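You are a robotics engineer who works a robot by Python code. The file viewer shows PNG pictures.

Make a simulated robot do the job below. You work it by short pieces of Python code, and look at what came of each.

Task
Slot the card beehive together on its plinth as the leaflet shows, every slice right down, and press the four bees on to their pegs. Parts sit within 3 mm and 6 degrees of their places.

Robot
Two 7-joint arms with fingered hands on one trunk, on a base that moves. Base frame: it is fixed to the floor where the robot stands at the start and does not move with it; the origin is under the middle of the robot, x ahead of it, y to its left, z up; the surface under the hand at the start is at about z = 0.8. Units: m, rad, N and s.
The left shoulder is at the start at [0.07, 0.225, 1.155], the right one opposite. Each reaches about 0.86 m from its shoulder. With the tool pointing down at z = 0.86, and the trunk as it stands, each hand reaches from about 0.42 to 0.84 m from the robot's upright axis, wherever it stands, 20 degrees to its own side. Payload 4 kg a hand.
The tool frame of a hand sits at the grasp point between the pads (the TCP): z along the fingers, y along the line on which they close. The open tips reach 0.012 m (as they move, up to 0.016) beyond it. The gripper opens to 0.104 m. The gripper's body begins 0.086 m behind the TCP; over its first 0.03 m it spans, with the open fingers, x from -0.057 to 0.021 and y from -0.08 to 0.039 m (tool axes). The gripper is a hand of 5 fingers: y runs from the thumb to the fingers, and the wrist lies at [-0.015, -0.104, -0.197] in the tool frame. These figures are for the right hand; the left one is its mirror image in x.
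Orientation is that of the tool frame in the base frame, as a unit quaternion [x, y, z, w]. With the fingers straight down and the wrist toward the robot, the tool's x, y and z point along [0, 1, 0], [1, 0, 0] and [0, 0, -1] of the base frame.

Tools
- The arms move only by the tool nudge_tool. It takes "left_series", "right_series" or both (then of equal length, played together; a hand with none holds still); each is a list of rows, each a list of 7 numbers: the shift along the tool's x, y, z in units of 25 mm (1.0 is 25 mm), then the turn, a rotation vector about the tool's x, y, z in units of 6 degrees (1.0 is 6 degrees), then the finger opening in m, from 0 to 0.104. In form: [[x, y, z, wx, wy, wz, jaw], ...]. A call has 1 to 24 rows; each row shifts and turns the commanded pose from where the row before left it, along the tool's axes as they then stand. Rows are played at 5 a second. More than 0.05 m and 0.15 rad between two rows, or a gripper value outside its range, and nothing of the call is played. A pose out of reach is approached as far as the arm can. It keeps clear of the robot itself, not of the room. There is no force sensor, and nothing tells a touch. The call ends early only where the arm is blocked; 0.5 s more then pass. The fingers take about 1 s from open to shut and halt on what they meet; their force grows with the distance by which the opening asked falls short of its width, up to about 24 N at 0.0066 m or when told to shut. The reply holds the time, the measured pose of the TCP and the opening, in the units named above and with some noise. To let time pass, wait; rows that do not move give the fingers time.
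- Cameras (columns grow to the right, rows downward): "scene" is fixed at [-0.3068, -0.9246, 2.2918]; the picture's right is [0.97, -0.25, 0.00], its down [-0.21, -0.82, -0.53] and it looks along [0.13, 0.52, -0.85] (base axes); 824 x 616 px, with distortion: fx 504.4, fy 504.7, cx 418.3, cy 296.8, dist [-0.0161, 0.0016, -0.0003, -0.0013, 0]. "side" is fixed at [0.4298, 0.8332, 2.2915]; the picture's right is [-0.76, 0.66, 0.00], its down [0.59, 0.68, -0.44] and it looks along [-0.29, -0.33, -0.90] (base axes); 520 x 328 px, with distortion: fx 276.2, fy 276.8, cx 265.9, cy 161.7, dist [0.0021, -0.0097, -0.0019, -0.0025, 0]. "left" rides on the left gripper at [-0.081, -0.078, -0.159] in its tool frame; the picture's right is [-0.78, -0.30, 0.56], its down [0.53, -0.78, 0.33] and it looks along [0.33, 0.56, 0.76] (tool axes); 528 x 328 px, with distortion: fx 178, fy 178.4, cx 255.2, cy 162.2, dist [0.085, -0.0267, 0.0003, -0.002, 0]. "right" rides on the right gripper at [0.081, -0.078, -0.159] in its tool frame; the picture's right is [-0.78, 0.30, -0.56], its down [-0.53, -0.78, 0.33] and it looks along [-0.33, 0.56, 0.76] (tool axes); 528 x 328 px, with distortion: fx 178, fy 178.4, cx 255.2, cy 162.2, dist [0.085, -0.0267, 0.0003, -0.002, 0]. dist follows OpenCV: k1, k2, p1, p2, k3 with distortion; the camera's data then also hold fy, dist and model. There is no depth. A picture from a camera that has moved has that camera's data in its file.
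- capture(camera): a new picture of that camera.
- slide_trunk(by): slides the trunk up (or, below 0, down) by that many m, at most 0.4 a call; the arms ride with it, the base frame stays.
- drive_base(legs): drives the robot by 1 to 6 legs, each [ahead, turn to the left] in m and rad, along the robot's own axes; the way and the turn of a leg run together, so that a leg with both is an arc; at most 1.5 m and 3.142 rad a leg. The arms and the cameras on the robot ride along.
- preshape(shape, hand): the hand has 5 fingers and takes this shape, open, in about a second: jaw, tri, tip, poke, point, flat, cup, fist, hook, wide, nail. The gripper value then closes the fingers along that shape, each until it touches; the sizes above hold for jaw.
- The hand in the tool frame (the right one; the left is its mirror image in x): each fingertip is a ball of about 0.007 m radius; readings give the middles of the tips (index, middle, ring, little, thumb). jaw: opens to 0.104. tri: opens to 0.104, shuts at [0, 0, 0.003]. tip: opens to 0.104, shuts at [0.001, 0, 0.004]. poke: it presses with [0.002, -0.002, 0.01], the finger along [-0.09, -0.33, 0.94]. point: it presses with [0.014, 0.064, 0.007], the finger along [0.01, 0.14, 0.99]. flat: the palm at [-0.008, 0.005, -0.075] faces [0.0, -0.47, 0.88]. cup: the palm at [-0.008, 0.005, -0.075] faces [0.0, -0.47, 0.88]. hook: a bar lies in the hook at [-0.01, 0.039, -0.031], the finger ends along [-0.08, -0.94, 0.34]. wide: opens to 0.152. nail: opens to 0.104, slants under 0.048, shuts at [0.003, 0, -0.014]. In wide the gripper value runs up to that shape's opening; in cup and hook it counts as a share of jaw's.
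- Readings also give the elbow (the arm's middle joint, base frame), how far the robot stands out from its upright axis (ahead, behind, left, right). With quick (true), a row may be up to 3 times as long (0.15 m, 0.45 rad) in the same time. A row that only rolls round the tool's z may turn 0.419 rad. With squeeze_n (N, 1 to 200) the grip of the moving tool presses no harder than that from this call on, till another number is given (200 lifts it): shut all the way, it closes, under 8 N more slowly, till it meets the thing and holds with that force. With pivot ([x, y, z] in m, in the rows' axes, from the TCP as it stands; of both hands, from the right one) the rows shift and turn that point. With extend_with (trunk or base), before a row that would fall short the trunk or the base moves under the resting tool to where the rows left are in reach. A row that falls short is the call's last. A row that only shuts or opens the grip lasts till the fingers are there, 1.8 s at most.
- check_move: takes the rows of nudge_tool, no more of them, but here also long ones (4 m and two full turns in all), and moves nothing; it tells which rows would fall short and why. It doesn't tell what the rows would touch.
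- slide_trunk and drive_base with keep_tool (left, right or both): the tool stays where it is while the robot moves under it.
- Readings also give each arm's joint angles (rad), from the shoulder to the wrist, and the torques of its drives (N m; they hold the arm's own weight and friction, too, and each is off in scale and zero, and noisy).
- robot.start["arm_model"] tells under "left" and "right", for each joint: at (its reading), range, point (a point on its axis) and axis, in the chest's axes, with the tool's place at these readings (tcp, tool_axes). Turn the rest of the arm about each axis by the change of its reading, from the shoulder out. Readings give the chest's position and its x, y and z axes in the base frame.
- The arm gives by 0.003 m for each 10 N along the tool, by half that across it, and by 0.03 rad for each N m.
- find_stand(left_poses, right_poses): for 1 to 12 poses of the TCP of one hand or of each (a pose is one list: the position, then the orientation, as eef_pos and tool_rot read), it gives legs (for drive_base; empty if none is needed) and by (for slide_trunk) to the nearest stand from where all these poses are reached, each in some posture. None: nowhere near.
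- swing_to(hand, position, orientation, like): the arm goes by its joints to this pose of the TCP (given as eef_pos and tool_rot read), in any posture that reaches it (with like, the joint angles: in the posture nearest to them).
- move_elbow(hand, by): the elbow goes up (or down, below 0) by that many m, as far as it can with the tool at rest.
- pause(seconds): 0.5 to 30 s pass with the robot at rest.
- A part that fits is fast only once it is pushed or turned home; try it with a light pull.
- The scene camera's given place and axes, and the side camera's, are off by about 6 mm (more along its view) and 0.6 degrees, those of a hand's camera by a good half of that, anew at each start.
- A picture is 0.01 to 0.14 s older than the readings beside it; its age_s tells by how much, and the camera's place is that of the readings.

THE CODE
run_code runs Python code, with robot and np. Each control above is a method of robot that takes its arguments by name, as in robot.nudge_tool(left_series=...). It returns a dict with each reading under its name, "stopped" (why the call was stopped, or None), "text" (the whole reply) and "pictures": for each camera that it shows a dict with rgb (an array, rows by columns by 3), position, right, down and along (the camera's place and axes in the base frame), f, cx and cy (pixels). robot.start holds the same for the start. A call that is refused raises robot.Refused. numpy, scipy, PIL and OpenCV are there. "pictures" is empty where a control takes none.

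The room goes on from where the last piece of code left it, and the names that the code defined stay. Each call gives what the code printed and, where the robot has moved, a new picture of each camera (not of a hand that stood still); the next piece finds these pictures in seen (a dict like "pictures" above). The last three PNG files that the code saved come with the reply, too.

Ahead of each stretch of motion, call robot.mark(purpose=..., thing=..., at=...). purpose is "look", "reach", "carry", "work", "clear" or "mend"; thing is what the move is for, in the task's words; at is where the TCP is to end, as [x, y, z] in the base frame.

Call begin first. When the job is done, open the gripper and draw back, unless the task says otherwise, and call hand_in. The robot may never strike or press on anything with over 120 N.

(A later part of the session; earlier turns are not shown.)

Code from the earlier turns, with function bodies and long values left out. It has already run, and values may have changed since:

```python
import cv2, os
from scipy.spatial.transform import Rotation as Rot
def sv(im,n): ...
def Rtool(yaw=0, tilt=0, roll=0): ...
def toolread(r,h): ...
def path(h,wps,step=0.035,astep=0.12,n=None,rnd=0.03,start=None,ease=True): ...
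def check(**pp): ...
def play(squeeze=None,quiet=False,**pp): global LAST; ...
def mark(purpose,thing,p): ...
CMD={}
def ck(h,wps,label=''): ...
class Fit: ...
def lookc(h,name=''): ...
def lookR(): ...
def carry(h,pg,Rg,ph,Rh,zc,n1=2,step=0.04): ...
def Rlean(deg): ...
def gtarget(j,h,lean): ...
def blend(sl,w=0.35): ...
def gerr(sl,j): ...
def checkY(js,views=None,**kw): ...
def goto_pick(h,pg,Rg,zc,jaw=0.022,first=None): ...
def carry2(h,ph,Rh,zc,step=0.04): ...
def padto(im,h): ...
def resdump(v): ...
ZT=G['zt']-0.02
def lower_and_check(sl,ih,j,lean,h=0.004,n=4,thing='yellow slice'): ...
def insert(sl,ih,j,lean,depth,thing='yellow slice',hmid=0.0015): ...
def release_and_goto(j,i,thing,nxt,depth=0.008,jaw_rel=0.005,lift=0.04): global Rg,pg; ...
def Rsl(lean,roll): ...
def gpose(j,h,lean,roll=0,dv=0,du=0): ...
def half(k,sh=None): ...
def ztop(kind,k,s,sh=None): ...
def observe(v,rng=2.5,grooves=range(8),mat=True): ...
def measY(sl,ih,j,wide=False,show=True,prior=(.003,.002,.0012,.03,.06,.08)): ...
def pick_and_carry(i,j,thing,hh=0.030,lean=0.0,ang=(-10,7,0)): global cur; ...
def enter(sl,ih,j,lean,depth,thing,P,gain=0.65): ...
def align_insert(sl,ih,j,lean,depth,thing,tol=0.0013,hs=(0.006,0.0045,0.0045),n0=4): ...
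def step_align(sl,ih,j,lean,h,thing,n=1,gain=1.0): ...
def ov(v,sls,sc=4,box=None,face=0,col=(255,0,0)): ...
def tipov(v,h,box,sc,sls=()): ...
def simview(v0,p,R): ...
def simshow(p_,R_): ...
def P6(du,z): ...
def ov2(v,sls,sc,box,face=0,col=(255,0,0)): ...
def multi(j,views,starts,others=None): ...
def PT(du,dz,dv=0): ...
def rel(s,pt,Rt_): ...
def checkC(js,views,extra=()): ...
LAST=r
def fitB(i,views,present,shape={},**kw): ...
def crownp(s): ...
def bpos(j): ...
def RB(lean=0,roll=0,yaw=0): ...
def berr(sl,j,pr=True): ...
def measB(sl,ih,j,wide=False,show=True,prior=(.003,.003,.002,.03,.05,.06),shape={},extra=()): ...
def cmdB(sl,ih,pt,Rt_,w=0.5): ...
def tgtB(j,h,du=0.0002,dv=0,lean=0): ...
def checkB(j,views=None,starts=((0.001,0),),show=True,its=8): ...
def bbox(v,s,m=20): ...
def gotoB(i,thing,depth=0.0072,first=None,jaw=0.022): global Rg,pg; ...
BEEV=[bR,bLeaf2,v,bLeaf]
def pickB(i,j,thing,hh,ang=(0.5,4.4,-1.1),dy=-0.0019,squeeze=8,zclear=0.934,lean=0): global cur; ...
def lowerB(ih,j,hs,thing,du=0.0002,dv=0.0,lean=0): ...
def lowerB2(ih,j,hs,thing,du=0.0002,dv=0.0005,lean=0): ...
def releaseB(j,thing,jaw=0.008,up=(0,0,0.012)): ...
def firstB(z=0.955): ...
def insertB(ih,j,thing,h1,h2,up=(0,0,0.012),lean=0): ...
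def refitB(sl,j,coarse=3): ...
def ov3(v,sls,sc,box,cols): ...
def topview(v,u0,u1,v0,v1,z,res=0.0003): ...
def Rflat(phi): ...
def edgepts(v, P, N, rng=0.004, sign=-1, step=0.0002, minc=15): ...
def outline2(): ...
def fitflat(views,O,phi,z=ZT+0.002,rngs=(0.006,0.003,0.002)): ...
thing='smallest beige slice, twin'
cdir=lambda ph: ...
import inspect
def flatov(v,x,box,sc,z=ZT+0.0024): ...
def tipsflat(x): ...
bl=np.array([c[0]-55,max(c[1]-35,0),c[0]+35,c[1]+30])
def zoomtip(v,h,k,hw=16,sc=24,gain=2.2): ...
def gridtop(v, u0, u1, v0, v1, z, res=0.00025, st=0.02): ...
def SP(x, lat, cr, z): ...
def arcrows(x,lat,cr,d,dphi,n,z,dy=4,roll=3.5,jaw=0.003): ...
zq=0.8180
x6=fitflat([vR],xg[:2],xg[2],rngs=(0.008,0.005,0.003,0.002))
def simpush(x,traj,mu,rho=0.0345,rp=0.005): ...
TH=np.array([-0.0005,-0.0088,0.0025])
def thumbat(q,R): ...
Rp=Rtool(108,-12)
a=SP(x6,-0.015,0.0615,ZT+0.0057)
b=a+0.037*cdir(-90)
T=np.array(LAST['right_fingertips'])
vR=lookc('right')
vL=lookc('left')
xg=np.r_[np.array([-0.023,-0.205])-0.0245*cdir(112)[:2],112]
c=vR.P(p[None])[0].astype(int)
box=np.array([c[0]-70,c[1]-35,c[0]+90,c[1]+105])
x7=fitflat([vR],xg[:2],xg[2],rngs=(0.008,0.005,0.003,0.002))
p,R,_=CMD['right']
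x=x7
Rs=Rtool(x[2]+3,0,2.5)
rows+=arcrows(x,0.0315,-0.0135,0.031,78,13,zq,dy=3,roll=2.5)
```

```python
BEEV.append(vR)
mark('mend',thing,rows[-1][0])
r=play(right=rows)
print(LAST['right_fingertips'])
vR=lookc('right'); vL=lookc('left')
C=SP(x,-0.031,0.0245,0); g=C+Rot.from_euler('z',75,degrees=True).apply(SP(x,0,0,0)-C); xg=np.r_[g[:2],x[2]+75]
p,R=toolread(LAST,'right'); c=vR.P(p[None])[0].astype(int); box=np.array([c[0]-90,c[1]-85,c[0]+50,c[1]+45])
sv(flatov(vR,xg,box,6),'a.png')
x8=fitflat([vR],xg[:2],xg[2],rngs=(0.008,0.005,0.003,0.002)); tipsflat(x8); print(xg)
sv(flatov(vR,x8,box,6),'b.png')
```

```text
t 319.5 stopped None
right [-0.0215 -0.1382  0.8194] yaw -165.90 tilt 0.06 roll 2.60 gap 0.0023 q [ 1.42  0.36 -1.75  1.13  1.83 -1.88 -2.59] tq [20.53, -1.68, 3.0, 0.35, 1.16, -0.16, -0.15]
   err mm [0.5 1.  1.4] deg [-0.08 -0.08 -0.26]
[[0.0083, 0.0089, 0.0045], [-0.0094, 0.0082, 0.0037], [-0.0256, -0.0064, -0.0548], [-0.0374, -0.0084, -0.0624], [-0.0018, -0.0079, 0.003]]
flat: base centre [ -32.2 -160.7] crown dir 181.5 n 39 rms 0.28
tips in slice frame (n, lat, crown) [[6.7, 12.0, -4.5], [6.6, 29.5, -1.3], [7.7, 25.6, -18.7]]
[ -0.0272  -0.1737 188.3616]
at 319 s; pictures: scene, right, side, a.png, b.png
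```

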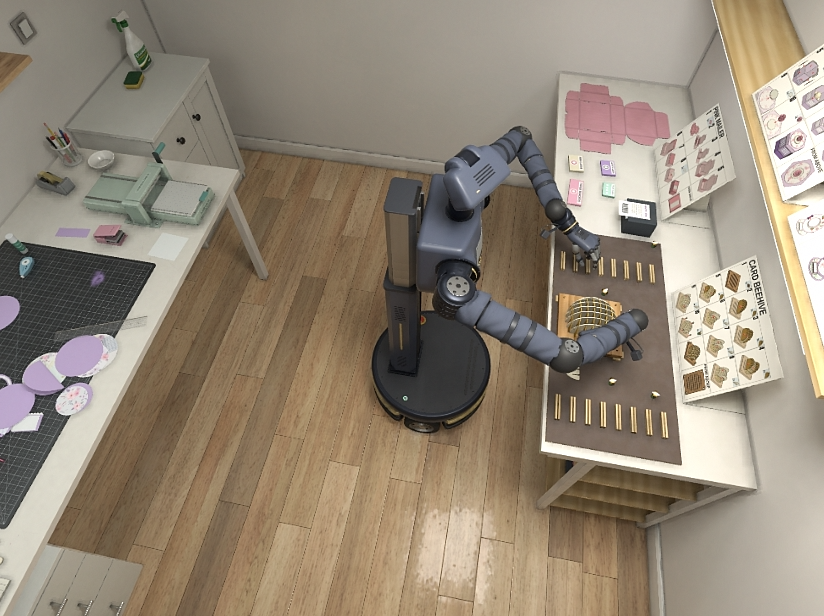

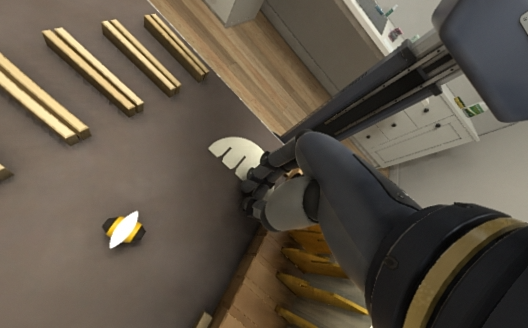

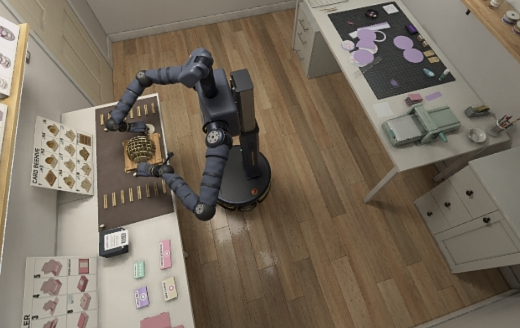

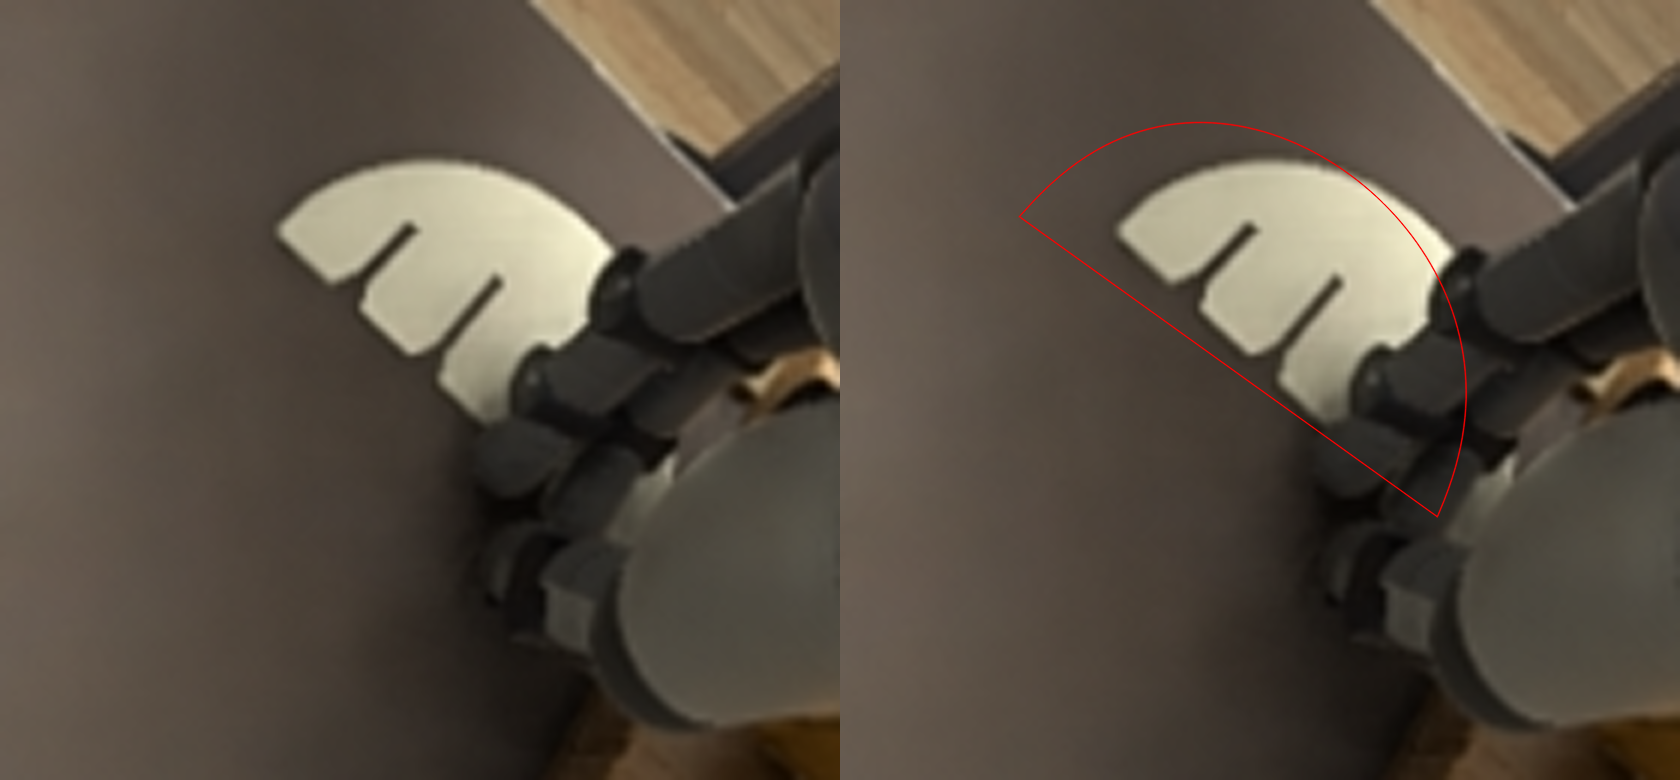

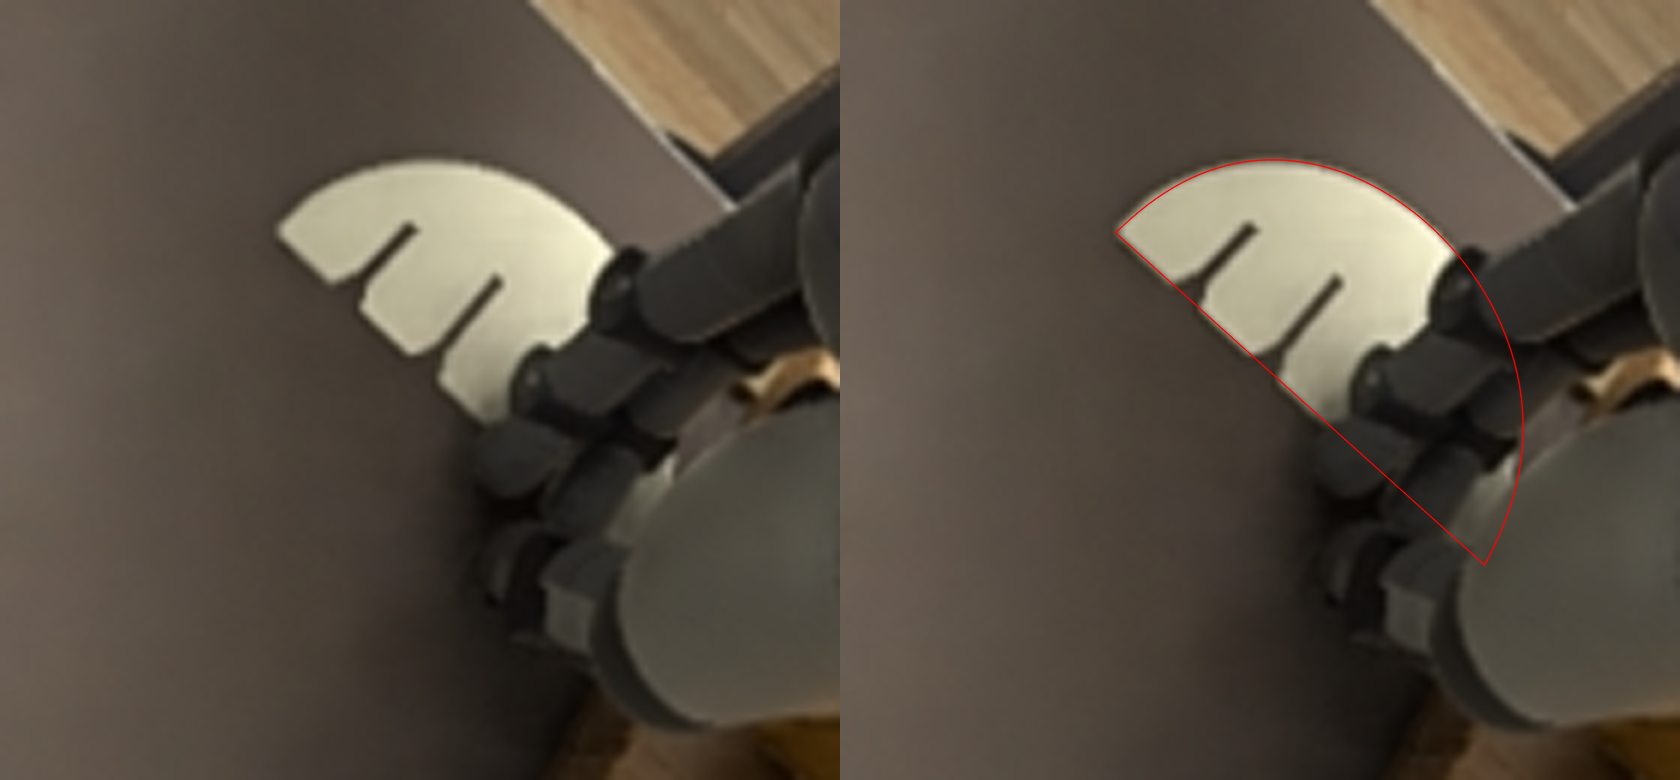

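```python
BEEV.append(vR)
p,R,_=CMD['right']
pts=[p+0.006*cdir(203),p+0.006*cdir(203)+0.006*cdir(212)]
pts+=[pts[-1]+0.0065*k*cdir(220) for k in (1,2,3)]
rows=[(q,R,0.003) for q in pts]
mark('mend',thing,rows[-1][0])
r=play(right=rows)
print(LAST['right_fingertips'])
vR=lookc('right'); vL=lookc('left')
xg=np.r_[x8[:2]+(pts[-1]-p)[:2],x8[2]+6]
p,R=toolread(LAST,'right'); c=vR.P(p[None])[0].astype(int); box=np.array([c[0]-90,c[1]-85,c[0]+50,c[1]+45])
x9=fitflat([vR],xg[:2],xg[2],rngs=(0.008,0.005,0.003,0.002)); tipsflat(x9); print(xg)
sv(flatov(vR,x9,box,6),'b.png')
print('corner',SP(x9,0.0469,0,0),'com',SP(x9,0,0.0245,0))
```

```text
t 320.9 stopped None
right [-0.046  -0.1547  0.8194] yaw -165.82 tilt 0.05 roll 2.44 gap 0.0035 q [ 1.41  0.47 -1.74  1.29  1.83 -1.86 -2.53] tq [20.99, 1.28, 2.5, -0.13, 0.07, -0.39, 0.06]
   err mm [1.5 2.6 1.4] deg [ 0.07 -0.03 -0.18]
[[0.0083, 0.0089, 0.0045], [-0.0094, 0.0082, 0.0037], [-0.0256, -0.0064, -0.0548], [-0.0374, -0.0084, -0.0624], [-0.0004, -0.0087, 0.0031]]
flat: base centre [ -56.7 -179.4] crown dir 181.5 n 39 rms 0.28
tips in slice frame (n, lat, crown) [[6.6, 14.2, -4.6], [6.7, 31.6, -1.4], [7.7, 26.6, -19.8]]
[ -0.0577  -0.1788 187.5385]
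corner [-0.0579 -0.1325  0.    ] com [-0.0812 -0.18    0.    ]
at 321 s; pictures: scene, right, side, b.png
```

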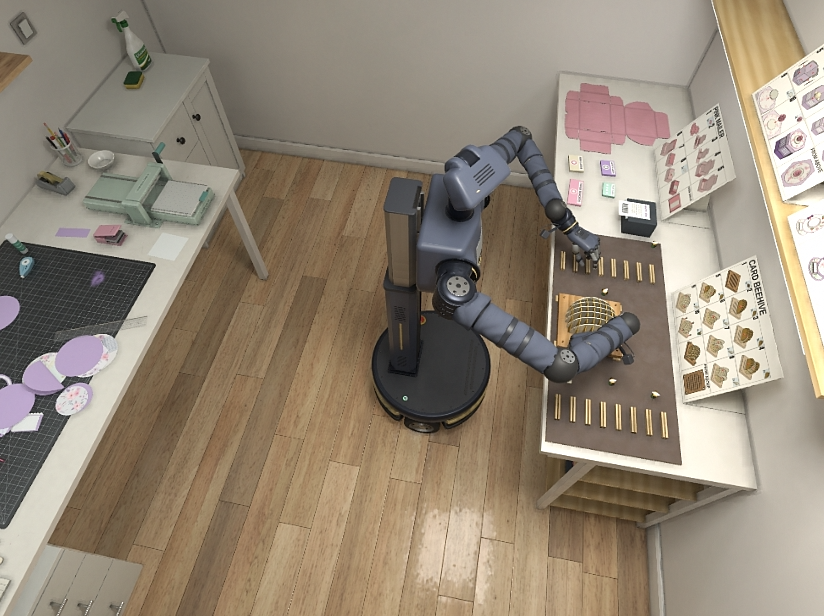

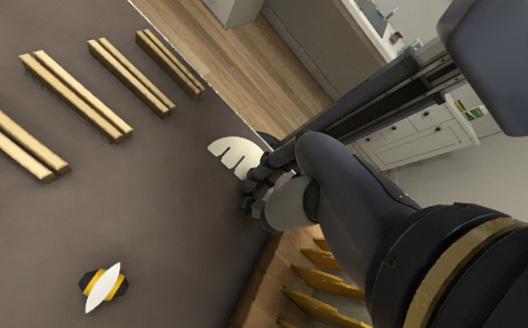

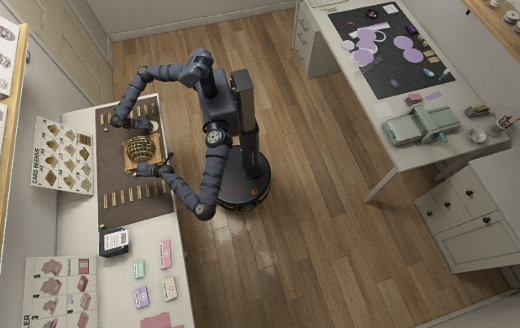

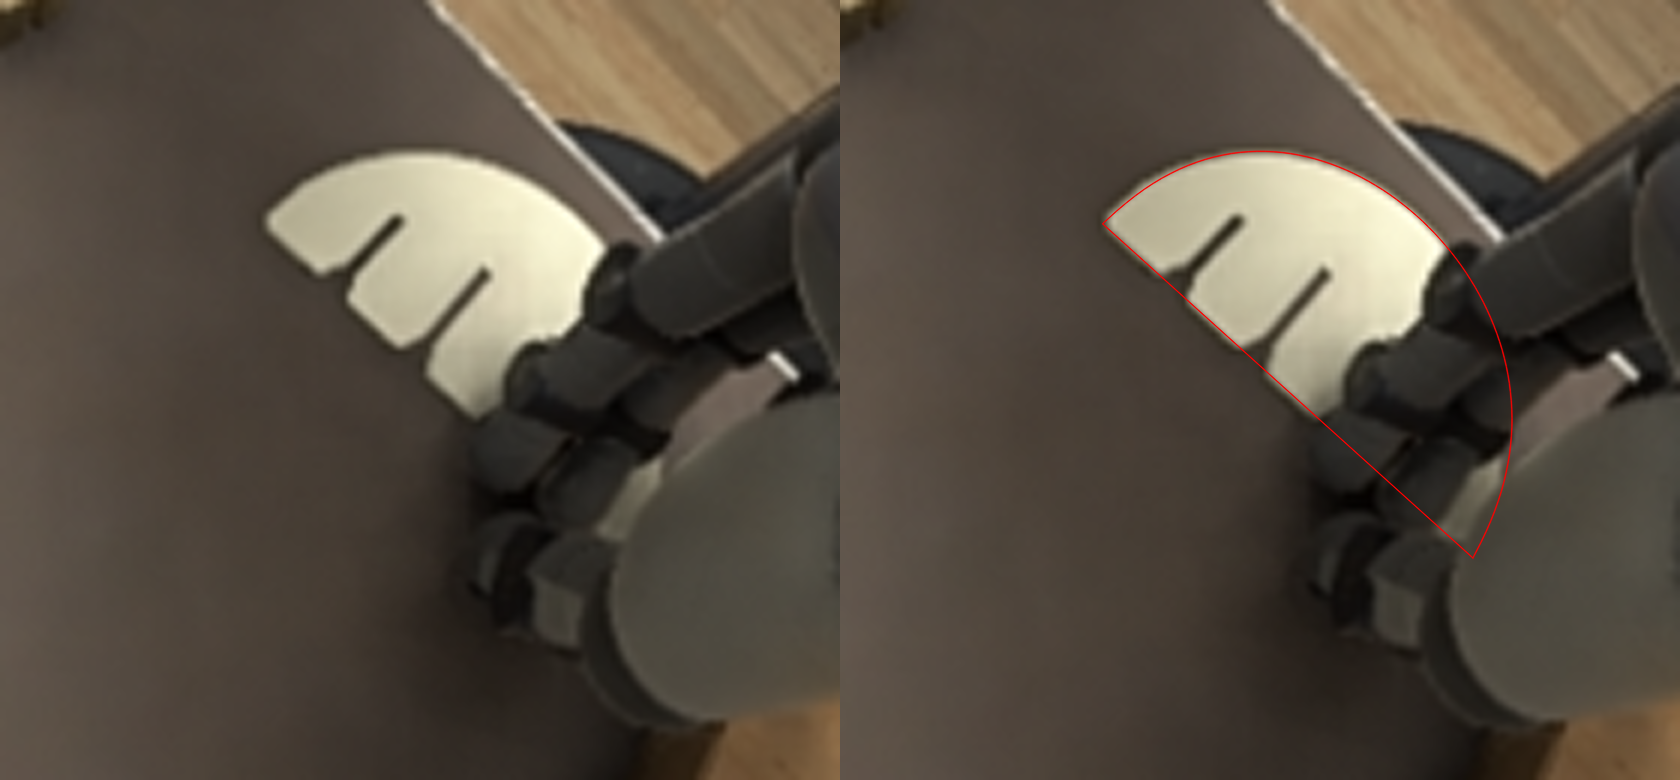

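```python
p,R,_=CMD['right']
pre=[(p+[0,0,0.04],R),(np.array([-0.09,-0.2,0.87]),Rtool(130)),(np.array([-0.10,-0.2,0.87]),Rtool(70))]
for yaw in (0,10,20):
  for tilt in (-60,-70,-80):
    w=pre+[(np.array([-0.14,-0.2,0.86]),Rtool(yaw+15,-30)),(np.array([-0.168,-0.205,0.82]),Rtool(yaw,tilt)),(np.array([-0.147,-0.2,0.815]),Rtool(yaw,tilt)),(np.array([-0.137,-0.2,0.835]),Rtool(yaw,tilt))]
    ck('right',w,f'{yaw} {tilt}')
```

```text
0 -60 | every row is in reach
0 -70 | every row is in reach
0 -80 | every row is in reach
10 -60 | every row is in reach
10 -70 | every row is in reach
10 -80 | every row is in reach
20 -60 | right hand would fall short: row 4 (row 4: the arm can't take that pose from this posture; short by 0.009 m and 0.192 rad; another posture of the arm reaches the last pose; with extend_with the robot looks for a place from which the rows are in reach)
20 -70 | right hand would fall short: row 4 (row 4: the arm can't take that pose from this posture; short by 0.009 m and 0.192 rad; another posture of the arm reaches the last pose; with extend_with the robot looks for a place from which the rows are in reach)
20 -80 | right hand would fall short: row 4 (row 4: the arm can't take that pose from this posture; short by 0.009 m and 0.192 rad; another posture of the arm reaches the last pose; with extend_with the robot looks for a place from which the rows are in reach)
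at 321 s; pictures: scene, side
```

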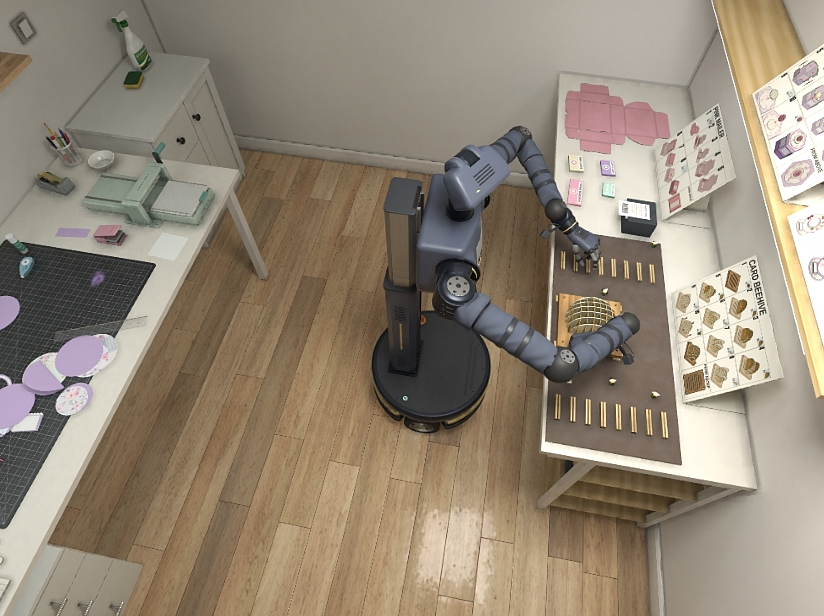

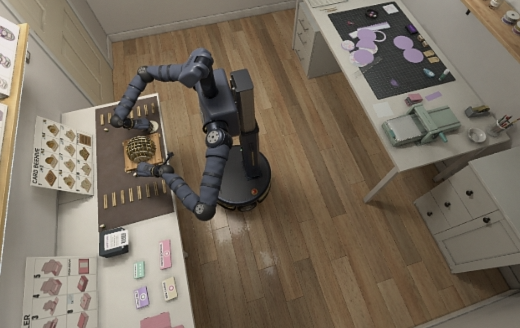

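```python
BEEV.append(vR)
p,R,_=CMD['right']
rows=[(p+0.0355*k/6*cdir(210),R,0.003) for k in range(1,7)]
mark('mend',thing,rows[-1][0])
r=play(right=rows)
print(LAST['right_fingertips'])
vR=lookc('right'); vL=lookc('left')
xg=np.r_[x9[:2]+(rows[-1][0]-p)[:2],x9[2]+1]
p,R=toolread(LAST,'right'); c=vR.P(p[None])[0].astype(int); box=np.array([c[0]-90,c[1]-85,c[0]+50,c[1]+45])
x10=fitflat([vR],xg[:2],xg[2],rngs=(0.004,0.003,0.002)); tipsflat(x10); print(xg)
def edgeov(v,x,box,sc):
    im=flatov(v,x,box,sc); W2=im.shape[1]//2
    for u,z,col in((-0.1283,ZT,(0,255,0)),(-0.138,0.801,(0,200,255))):
        P=np.c_[np.full(30,u),np.linspace(-0.32,-0.08,30),np.full(30,z)]
        for q in (v.P(P)-box[:2]+0.5)*sc-0.5:
            if 0<=q[0]<W2: cv2.circle(im,(int(q[0])+W2,int(q[1])),2,col,-1)
    return im
sv(edgeov(vR,x10,box,6),'a.png')
c=vL.P(np.r_[x10[:2],ZT][None])[0].astype(int); bl=np.array([c[0]-40,max(c[1]-35,0),min(c[0]+50,528),c[1]+35])
sv(edgeov(vL,x10,bl,9),'b.png')
print('corner',SP(x10,0.0469,0,0),'com',SP(x10,0,0.0245,0))
```

```text
t 322.5 stopped None
right [-0.0762 -0.1731  0.8203] yaw -165.90 tilt 0.21 roll 2.42 gap 0.0035 q [ 1.41  0.57 -1.76  1.45  1.83 -1.82 -2.47] tq [18.16, 1.74, 2.77, 0.56, 0.51, -0.48, 0.08]
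   err mm [2.1 1.8 2.3] deg [ 0.13 -0.18 -0.26]
[[0.0074, 0.0082, 0.0037], [-0.0094, 0.0082, 0.0037], [-0.0256, -0.0064, -0.0548], [-0.0374, -0.0084, -0.0624], [0.0011, -0.0086, 0.0021]]
flat: base centre [ -87.5 -197.1] crown dir 181.9 n 41 rms 0.39
tips in slice frame (n, lat, crown) [[8.3, 14.4, -5.7], [7.6, 30.8, -2.2], [9.7, 24.2, -20.8]]
[ -0.0875  -0.1971 182.5018]
corner [-0.089  -0.1502  0.    ] com [-0.112  -0.1979  0.    ]
at 323 s; pictures: scene, right, side, a.png, b.png
```

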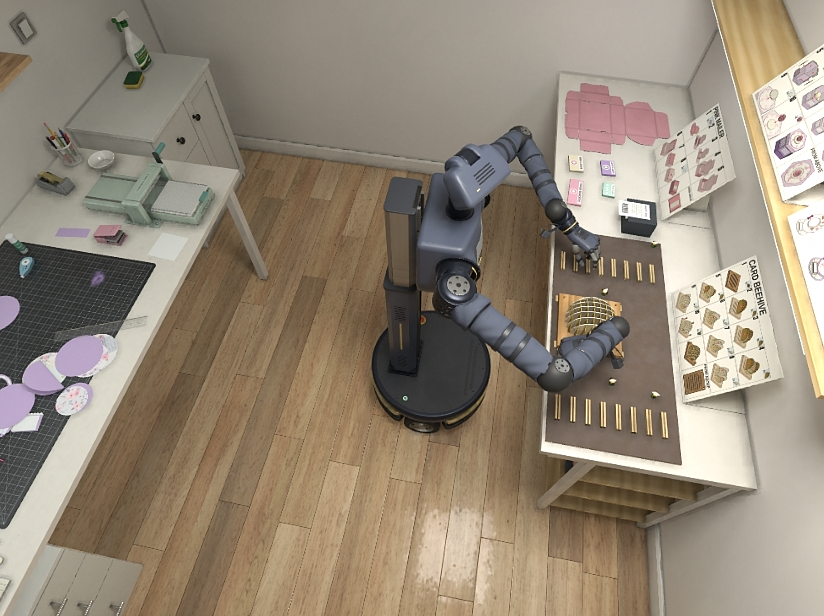

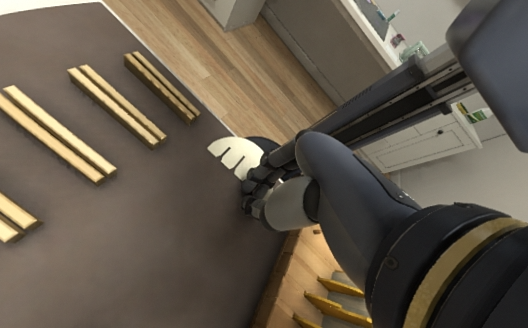

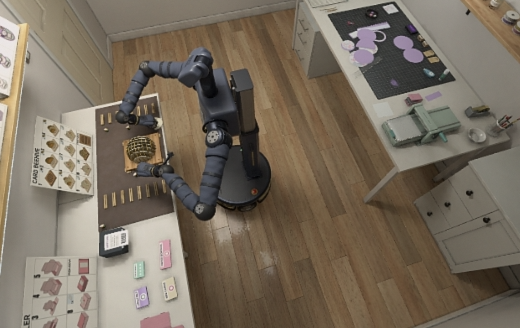

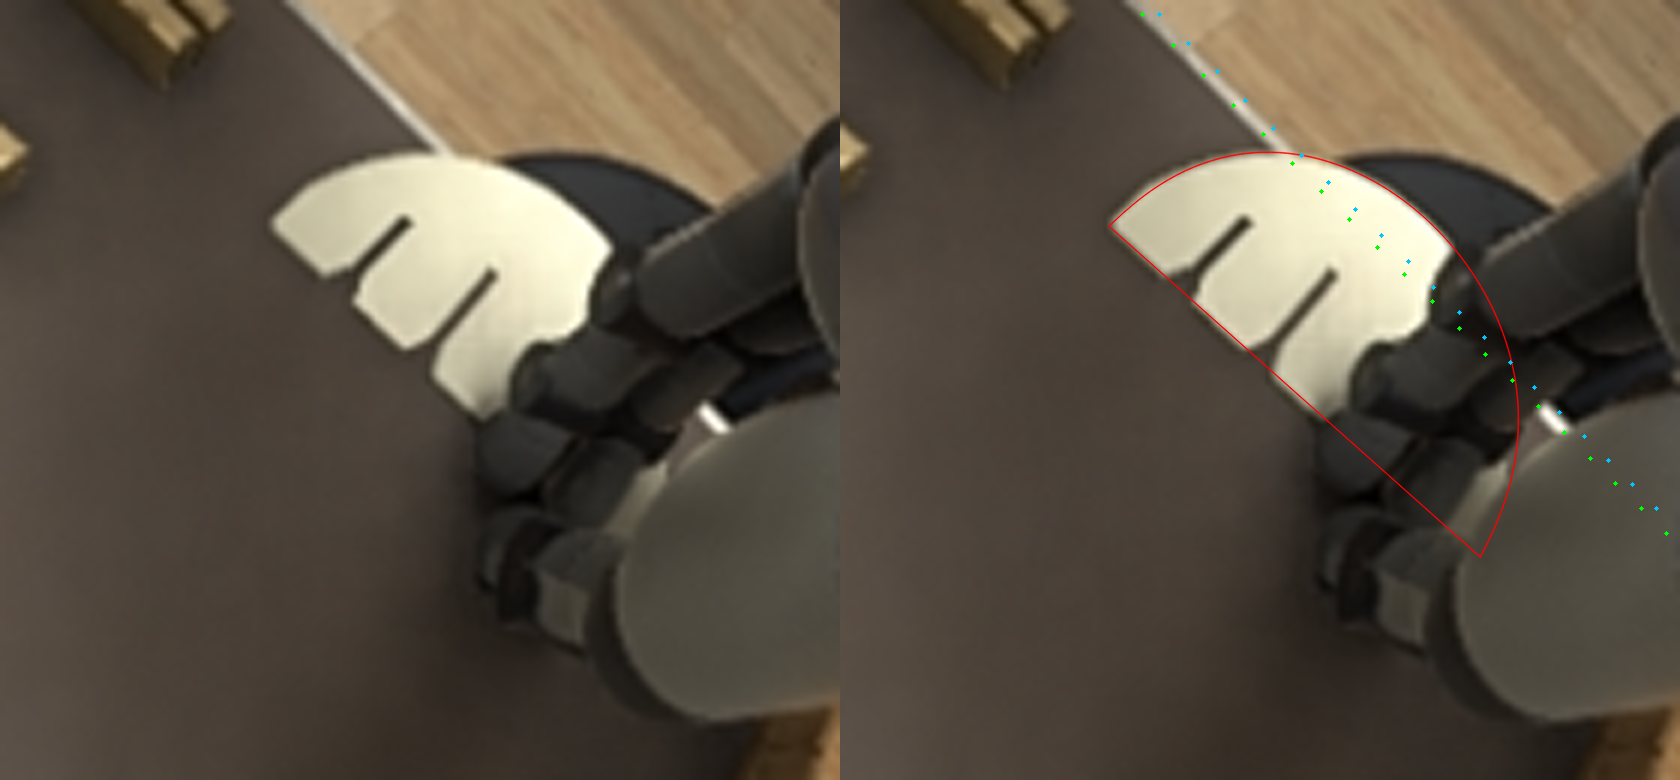

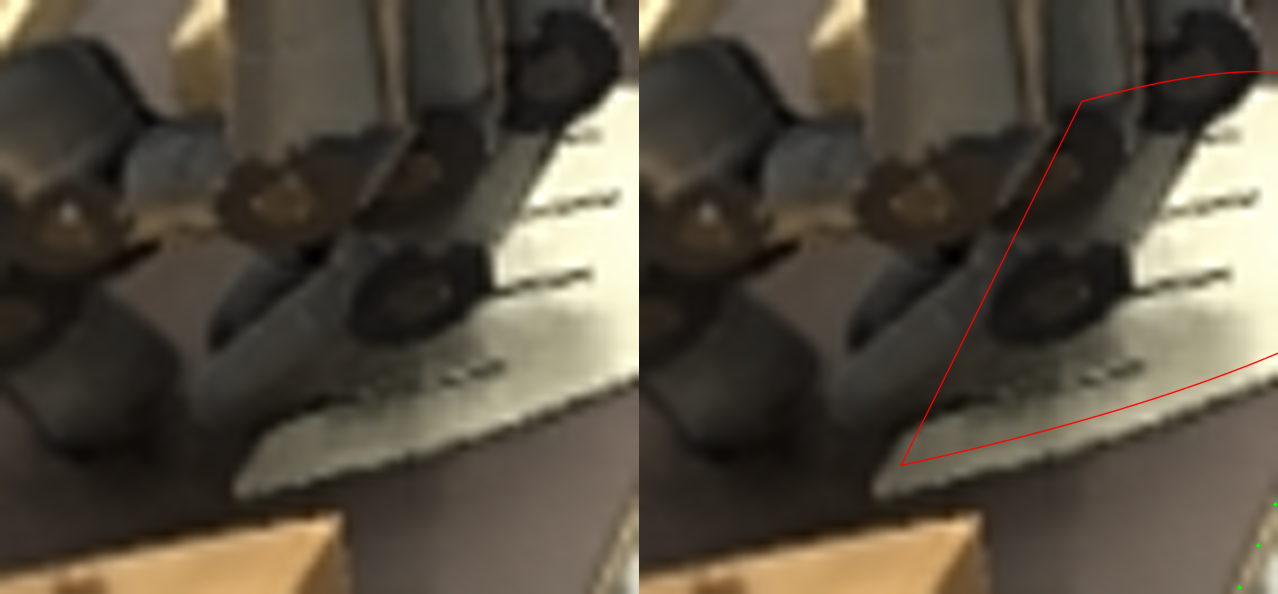

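```python
p,R,_=CMD['right']
pf=p+0.0112*cdir(208)
rows=[(p+(pf-p)*k/3,R,0.003) for k in range(1,4)]+[(pf,R,0.003)]
rows+=[(pf+[0.003,0.0015,0.0005],R,0.003),(pf+[0.007,0.002,0.002],R,0.003),(pf+[0.012,0.002,0.006],R,0.003),(pf+[0.016,0.002,0.016],R,0.003)]
mark('mend',thing,rows[-1][0])
r=play(right=rows)
vR=lookc('right')
xg=np.r_[x10[:2]+(pf-p)[:2],x10[2]]
c=vR.P(SP(xg,0,0.02,ZT)[None])[0].astype(int); box=np.array([c[0]-60,c[1]-45,c[0]+60,c[1]+65])
x11=fitflat([vR],xg[:2],xg[2],rngs=(0.004,0.003,0.002)); tipsflat(x11); print(xg)
sv(edgeov(vR,x11,box,7),'a.png')
print('corner',SP(x11,0.0469,0,0),'com',SP(x11,0,0.0245,0),'crown',SP(x11,0,0.0543,0))
```

```text
t 324.5 stopped None
right [-0.0723 -0.1769  0.8338] yaw -165.82 tilt -0.11 roll 2.45 gap 0.0047 q [ 1.43  0.58 -1.74  1.45  1.84 -1.86 -2.47] tq [24.27, -0.05, 4.43, 0.19, 0.49, -0.37, 0.13]
   err mm [-0.2  1.3 -0.2] deg [ 0.02  0.12 -0.18]
flat: base centre [ -95.7 -202. ] crown dir 180.8 n 41 rms 0.40
tips in slice frame (n, lat, crown) [[21.6, 12.6, -16.5], [19.8, 29.6, -11.2], [21.9, 27.4, -33.9]]
[ -0.0974  -0.2023 181.8816]
corner [-0.0963 -0.1551  0.    ] com [-0.1202 -0.2023  0.    ] crown [-0.15   -0.2027  0.    ]
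at 325 s; pictures: scene, right, side, a.png
```

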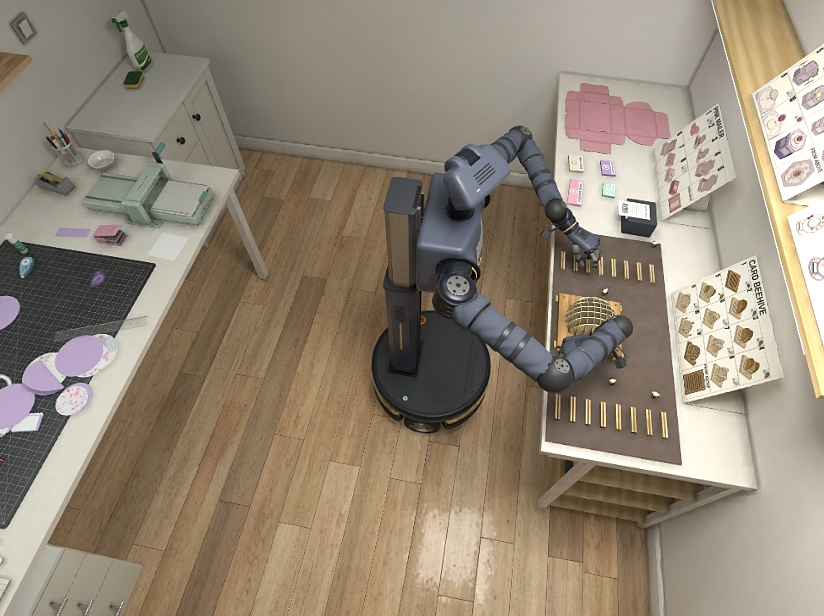

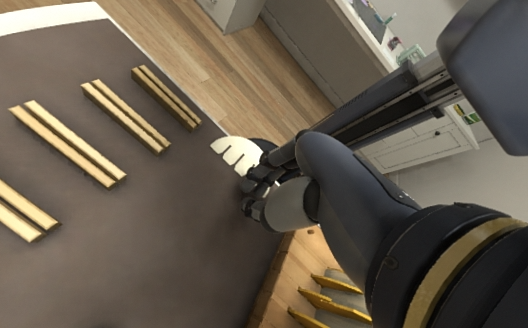

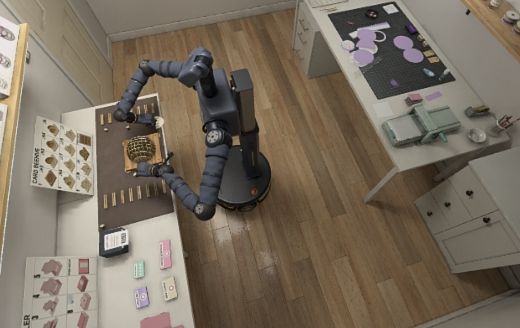

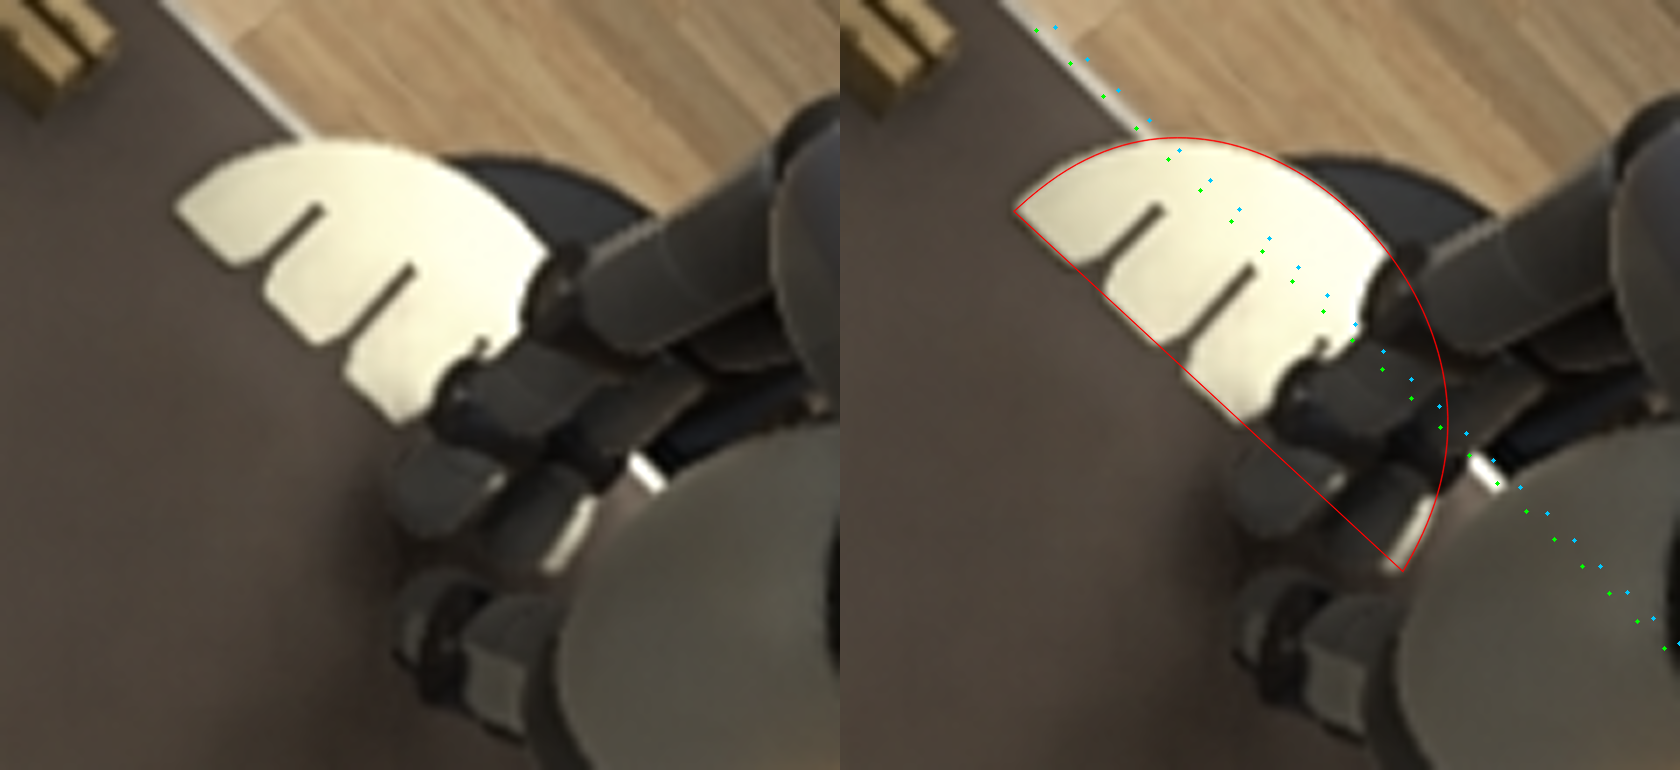

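```python
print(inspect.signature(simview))
def projfrom(h,p,R,P):
    sx=-1 if h=='left' else 1
    c=p+R@np.array([sx*0.081,-0.078,-0.159]); r=R@np.array([-0.78,sx*0.30,-sx*0.56]); d=R@np.array([-sx*0.53,-0.78,0.33]); a=R@np.array([-sx*0.33,0.56,0.76])
    Q=np.atleast_2d(P)-c; return np.round(np.c_[255+178*(Q@r)/(Q@a),162+178*(Q@d)/(Q@a)]),np.round(c,3)
P=np.array([[-0.15,-0.203,0.82],[-0.096,-0.203,0.81],[-0.19,-0.2,0.83],[0,-0.07,0.90],[0,-0.07,0.95]])
for yaw,tilt in((-33,-26),(-45,-26),(-50,-30),(-55,-30)):
    print(yaw,tilt,projfrom('left',CMD['left'][0],Rtool(yaw,tilt),P))
p,R,_=CMD['right']
w1=[(p+[-0.003,-0.004,0.025],Rtool(180),0.003),(np.array([-0.085,-0.195,0.875]),Rtool(140),0.003),(np.array([-0.11,-0.2,0.875]),Rtool(70),0.003),(np.array([-0.125,-0.203,0.865]),Rtool(5),0.003)]
rows=path('right',w1,astep=0.145,rnd=0.01); print(len(rows))
for q in rows[::2]: print(np.round(q[0],4), round(np.degrees(np.arctan2(q[1][1,1],q[1][0,1])),1))
```

```text
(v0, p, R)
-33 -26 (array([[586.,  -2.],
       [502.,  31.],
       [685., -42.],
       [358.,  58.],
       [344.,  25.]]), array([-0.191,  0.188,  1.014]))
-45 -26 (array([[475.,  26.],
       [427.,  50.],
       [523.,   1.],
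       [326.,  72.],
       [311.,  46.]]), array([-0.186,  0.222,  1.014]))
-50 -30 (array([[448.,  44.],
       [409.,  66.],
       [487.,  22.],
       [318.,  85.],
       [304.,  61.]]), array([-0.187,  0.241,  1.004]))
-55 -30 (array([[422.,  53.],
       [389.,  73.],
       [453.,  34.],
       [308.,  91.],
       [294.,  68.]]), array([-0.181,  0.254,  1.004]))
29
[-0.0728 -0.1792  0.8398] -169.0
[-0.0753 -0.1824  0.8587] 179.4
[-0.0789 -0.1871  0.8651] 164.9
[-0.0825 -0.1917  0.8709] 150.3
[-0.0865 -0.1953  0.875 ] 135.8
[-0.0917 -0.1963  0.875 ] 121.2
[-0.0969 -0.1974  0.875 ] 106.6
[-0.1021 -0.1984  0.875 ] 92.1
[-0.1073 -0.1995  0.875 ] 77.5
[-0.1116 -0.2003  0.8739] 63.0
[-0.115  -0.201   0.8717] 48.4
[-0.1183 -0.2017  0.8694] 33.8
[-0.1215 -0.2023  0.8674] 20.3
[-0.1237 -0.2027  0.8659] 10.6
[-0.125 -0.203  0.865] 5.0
at 325 s; pictures: none, as the robot has not moved
```

```python
w1[-1]=(np.array([-0.125,-0.203,0.862]),Rtool(14,-3),0.003)
rows=path('right',w1,astep=0.147,rnd=0.01,n=23,ease=False); print(len(rows))
lrows=path('left',[(CMD['left'][0],Rtool(-50,-30),0.03)],n=23)
t=check(right=rows,left=lrows)['text']
assert t.startswith('every')
mark('mend',thing,rows[-1][0])
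r=play(right=rows,left=lrows)
p,R,_=CMD['right']
r=robot.preshape(shape='tip',hand='right'); LAST=r; CMD['right']=(p,R,0.104)
print(LAST['right_fingertips'])
vR=lookc('right'); vL=lookc('left')
x12=fitflat([vR],x11[:2],x11[2],rngs=(0.004,0.003,0.002))
c=vR.P(SP(x12,0,0.02,ZT)[None])[0].astype(int); box=np.array([c[0]-60,c[1]-50,c[0]+60,c[1]+60])
sv(edgeov(vR,x12,box,7),'a.png')
c=vL.P(SP(x12,0,0.03,ZT)[None])[0].astype(int); bl=np.array([c[0]-50,max(c[1]-45,0),min(c[0]+50,528),c[1]+35])
sv(edgeov(vL,x12,bl,9),'b.png')
print('com',SP(x12,0,0.0245,0),'crown',SP(x12,0,0.0543,0))
```

```text
23
every row is in reach
left fingertips at the last pose, as now bent (base frame): [[0.523, -0.096, 0.913], [0.518, -0.047, 0.945], [0.532, -0.037, 0.95], [0.541, -0.03, 0.956], [0.512, -0.058, 0.892]]
right fingertips at the last pose, as now bent (base frame): [[0.286, -0.378, 0.857], [0.285, -0.395, 0.856], [0.262, -0.408, 0.915], [0.258, -0.42, 0.922], [0.266, -0.384, 0.857]]
t 329.6 stopped None
right [-0.1265 -0.2026  0.8609] yaw 13.94 tilt -3.18 roll -0.13 gap 0.0042 q [ 1.22  1.37 -1.66  2.44  0.55 -0.96  1.14] tq [11.63, 2.38, 4.16, 2.4, -0.61, 0.29, -0.03]
left [-0.0309  0.18    0.9055] yaw -49.69 tilt -29.83 roll -0.06 gap 0.0315 q [ 1.3   1.19 -1.7   2.09 -2.38  0.15 -2.59] tq [10.31, 2.38, 6.87, 3.14, -0.18, -1.12, -0.11]
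   err mm [-1.5  0.4 -1.1] deg [-0.08 -0.21 -0.07]
   err mm [-0.9  0.   0.5] deg [0.09 0.15 0.28]
[[0.001, 0.0529, 0.0036], [-0.0086, -0.004, -0.0468], [-0.0256, -0.0064, -0.0548], [-0.0374, -0.0084, -0.0624], [0.0002, -0.0562, 0.0027]]
flat: base centre [ -97.4 -202.2] crown dir 179.1 n 70 rms 0.59
com [-0.1219 -0.2018  0.    ] crown [-0.1517 -0.2014  0.    ]
at 335 s; pictures: scene, right, left, side, a.png, b.png
```

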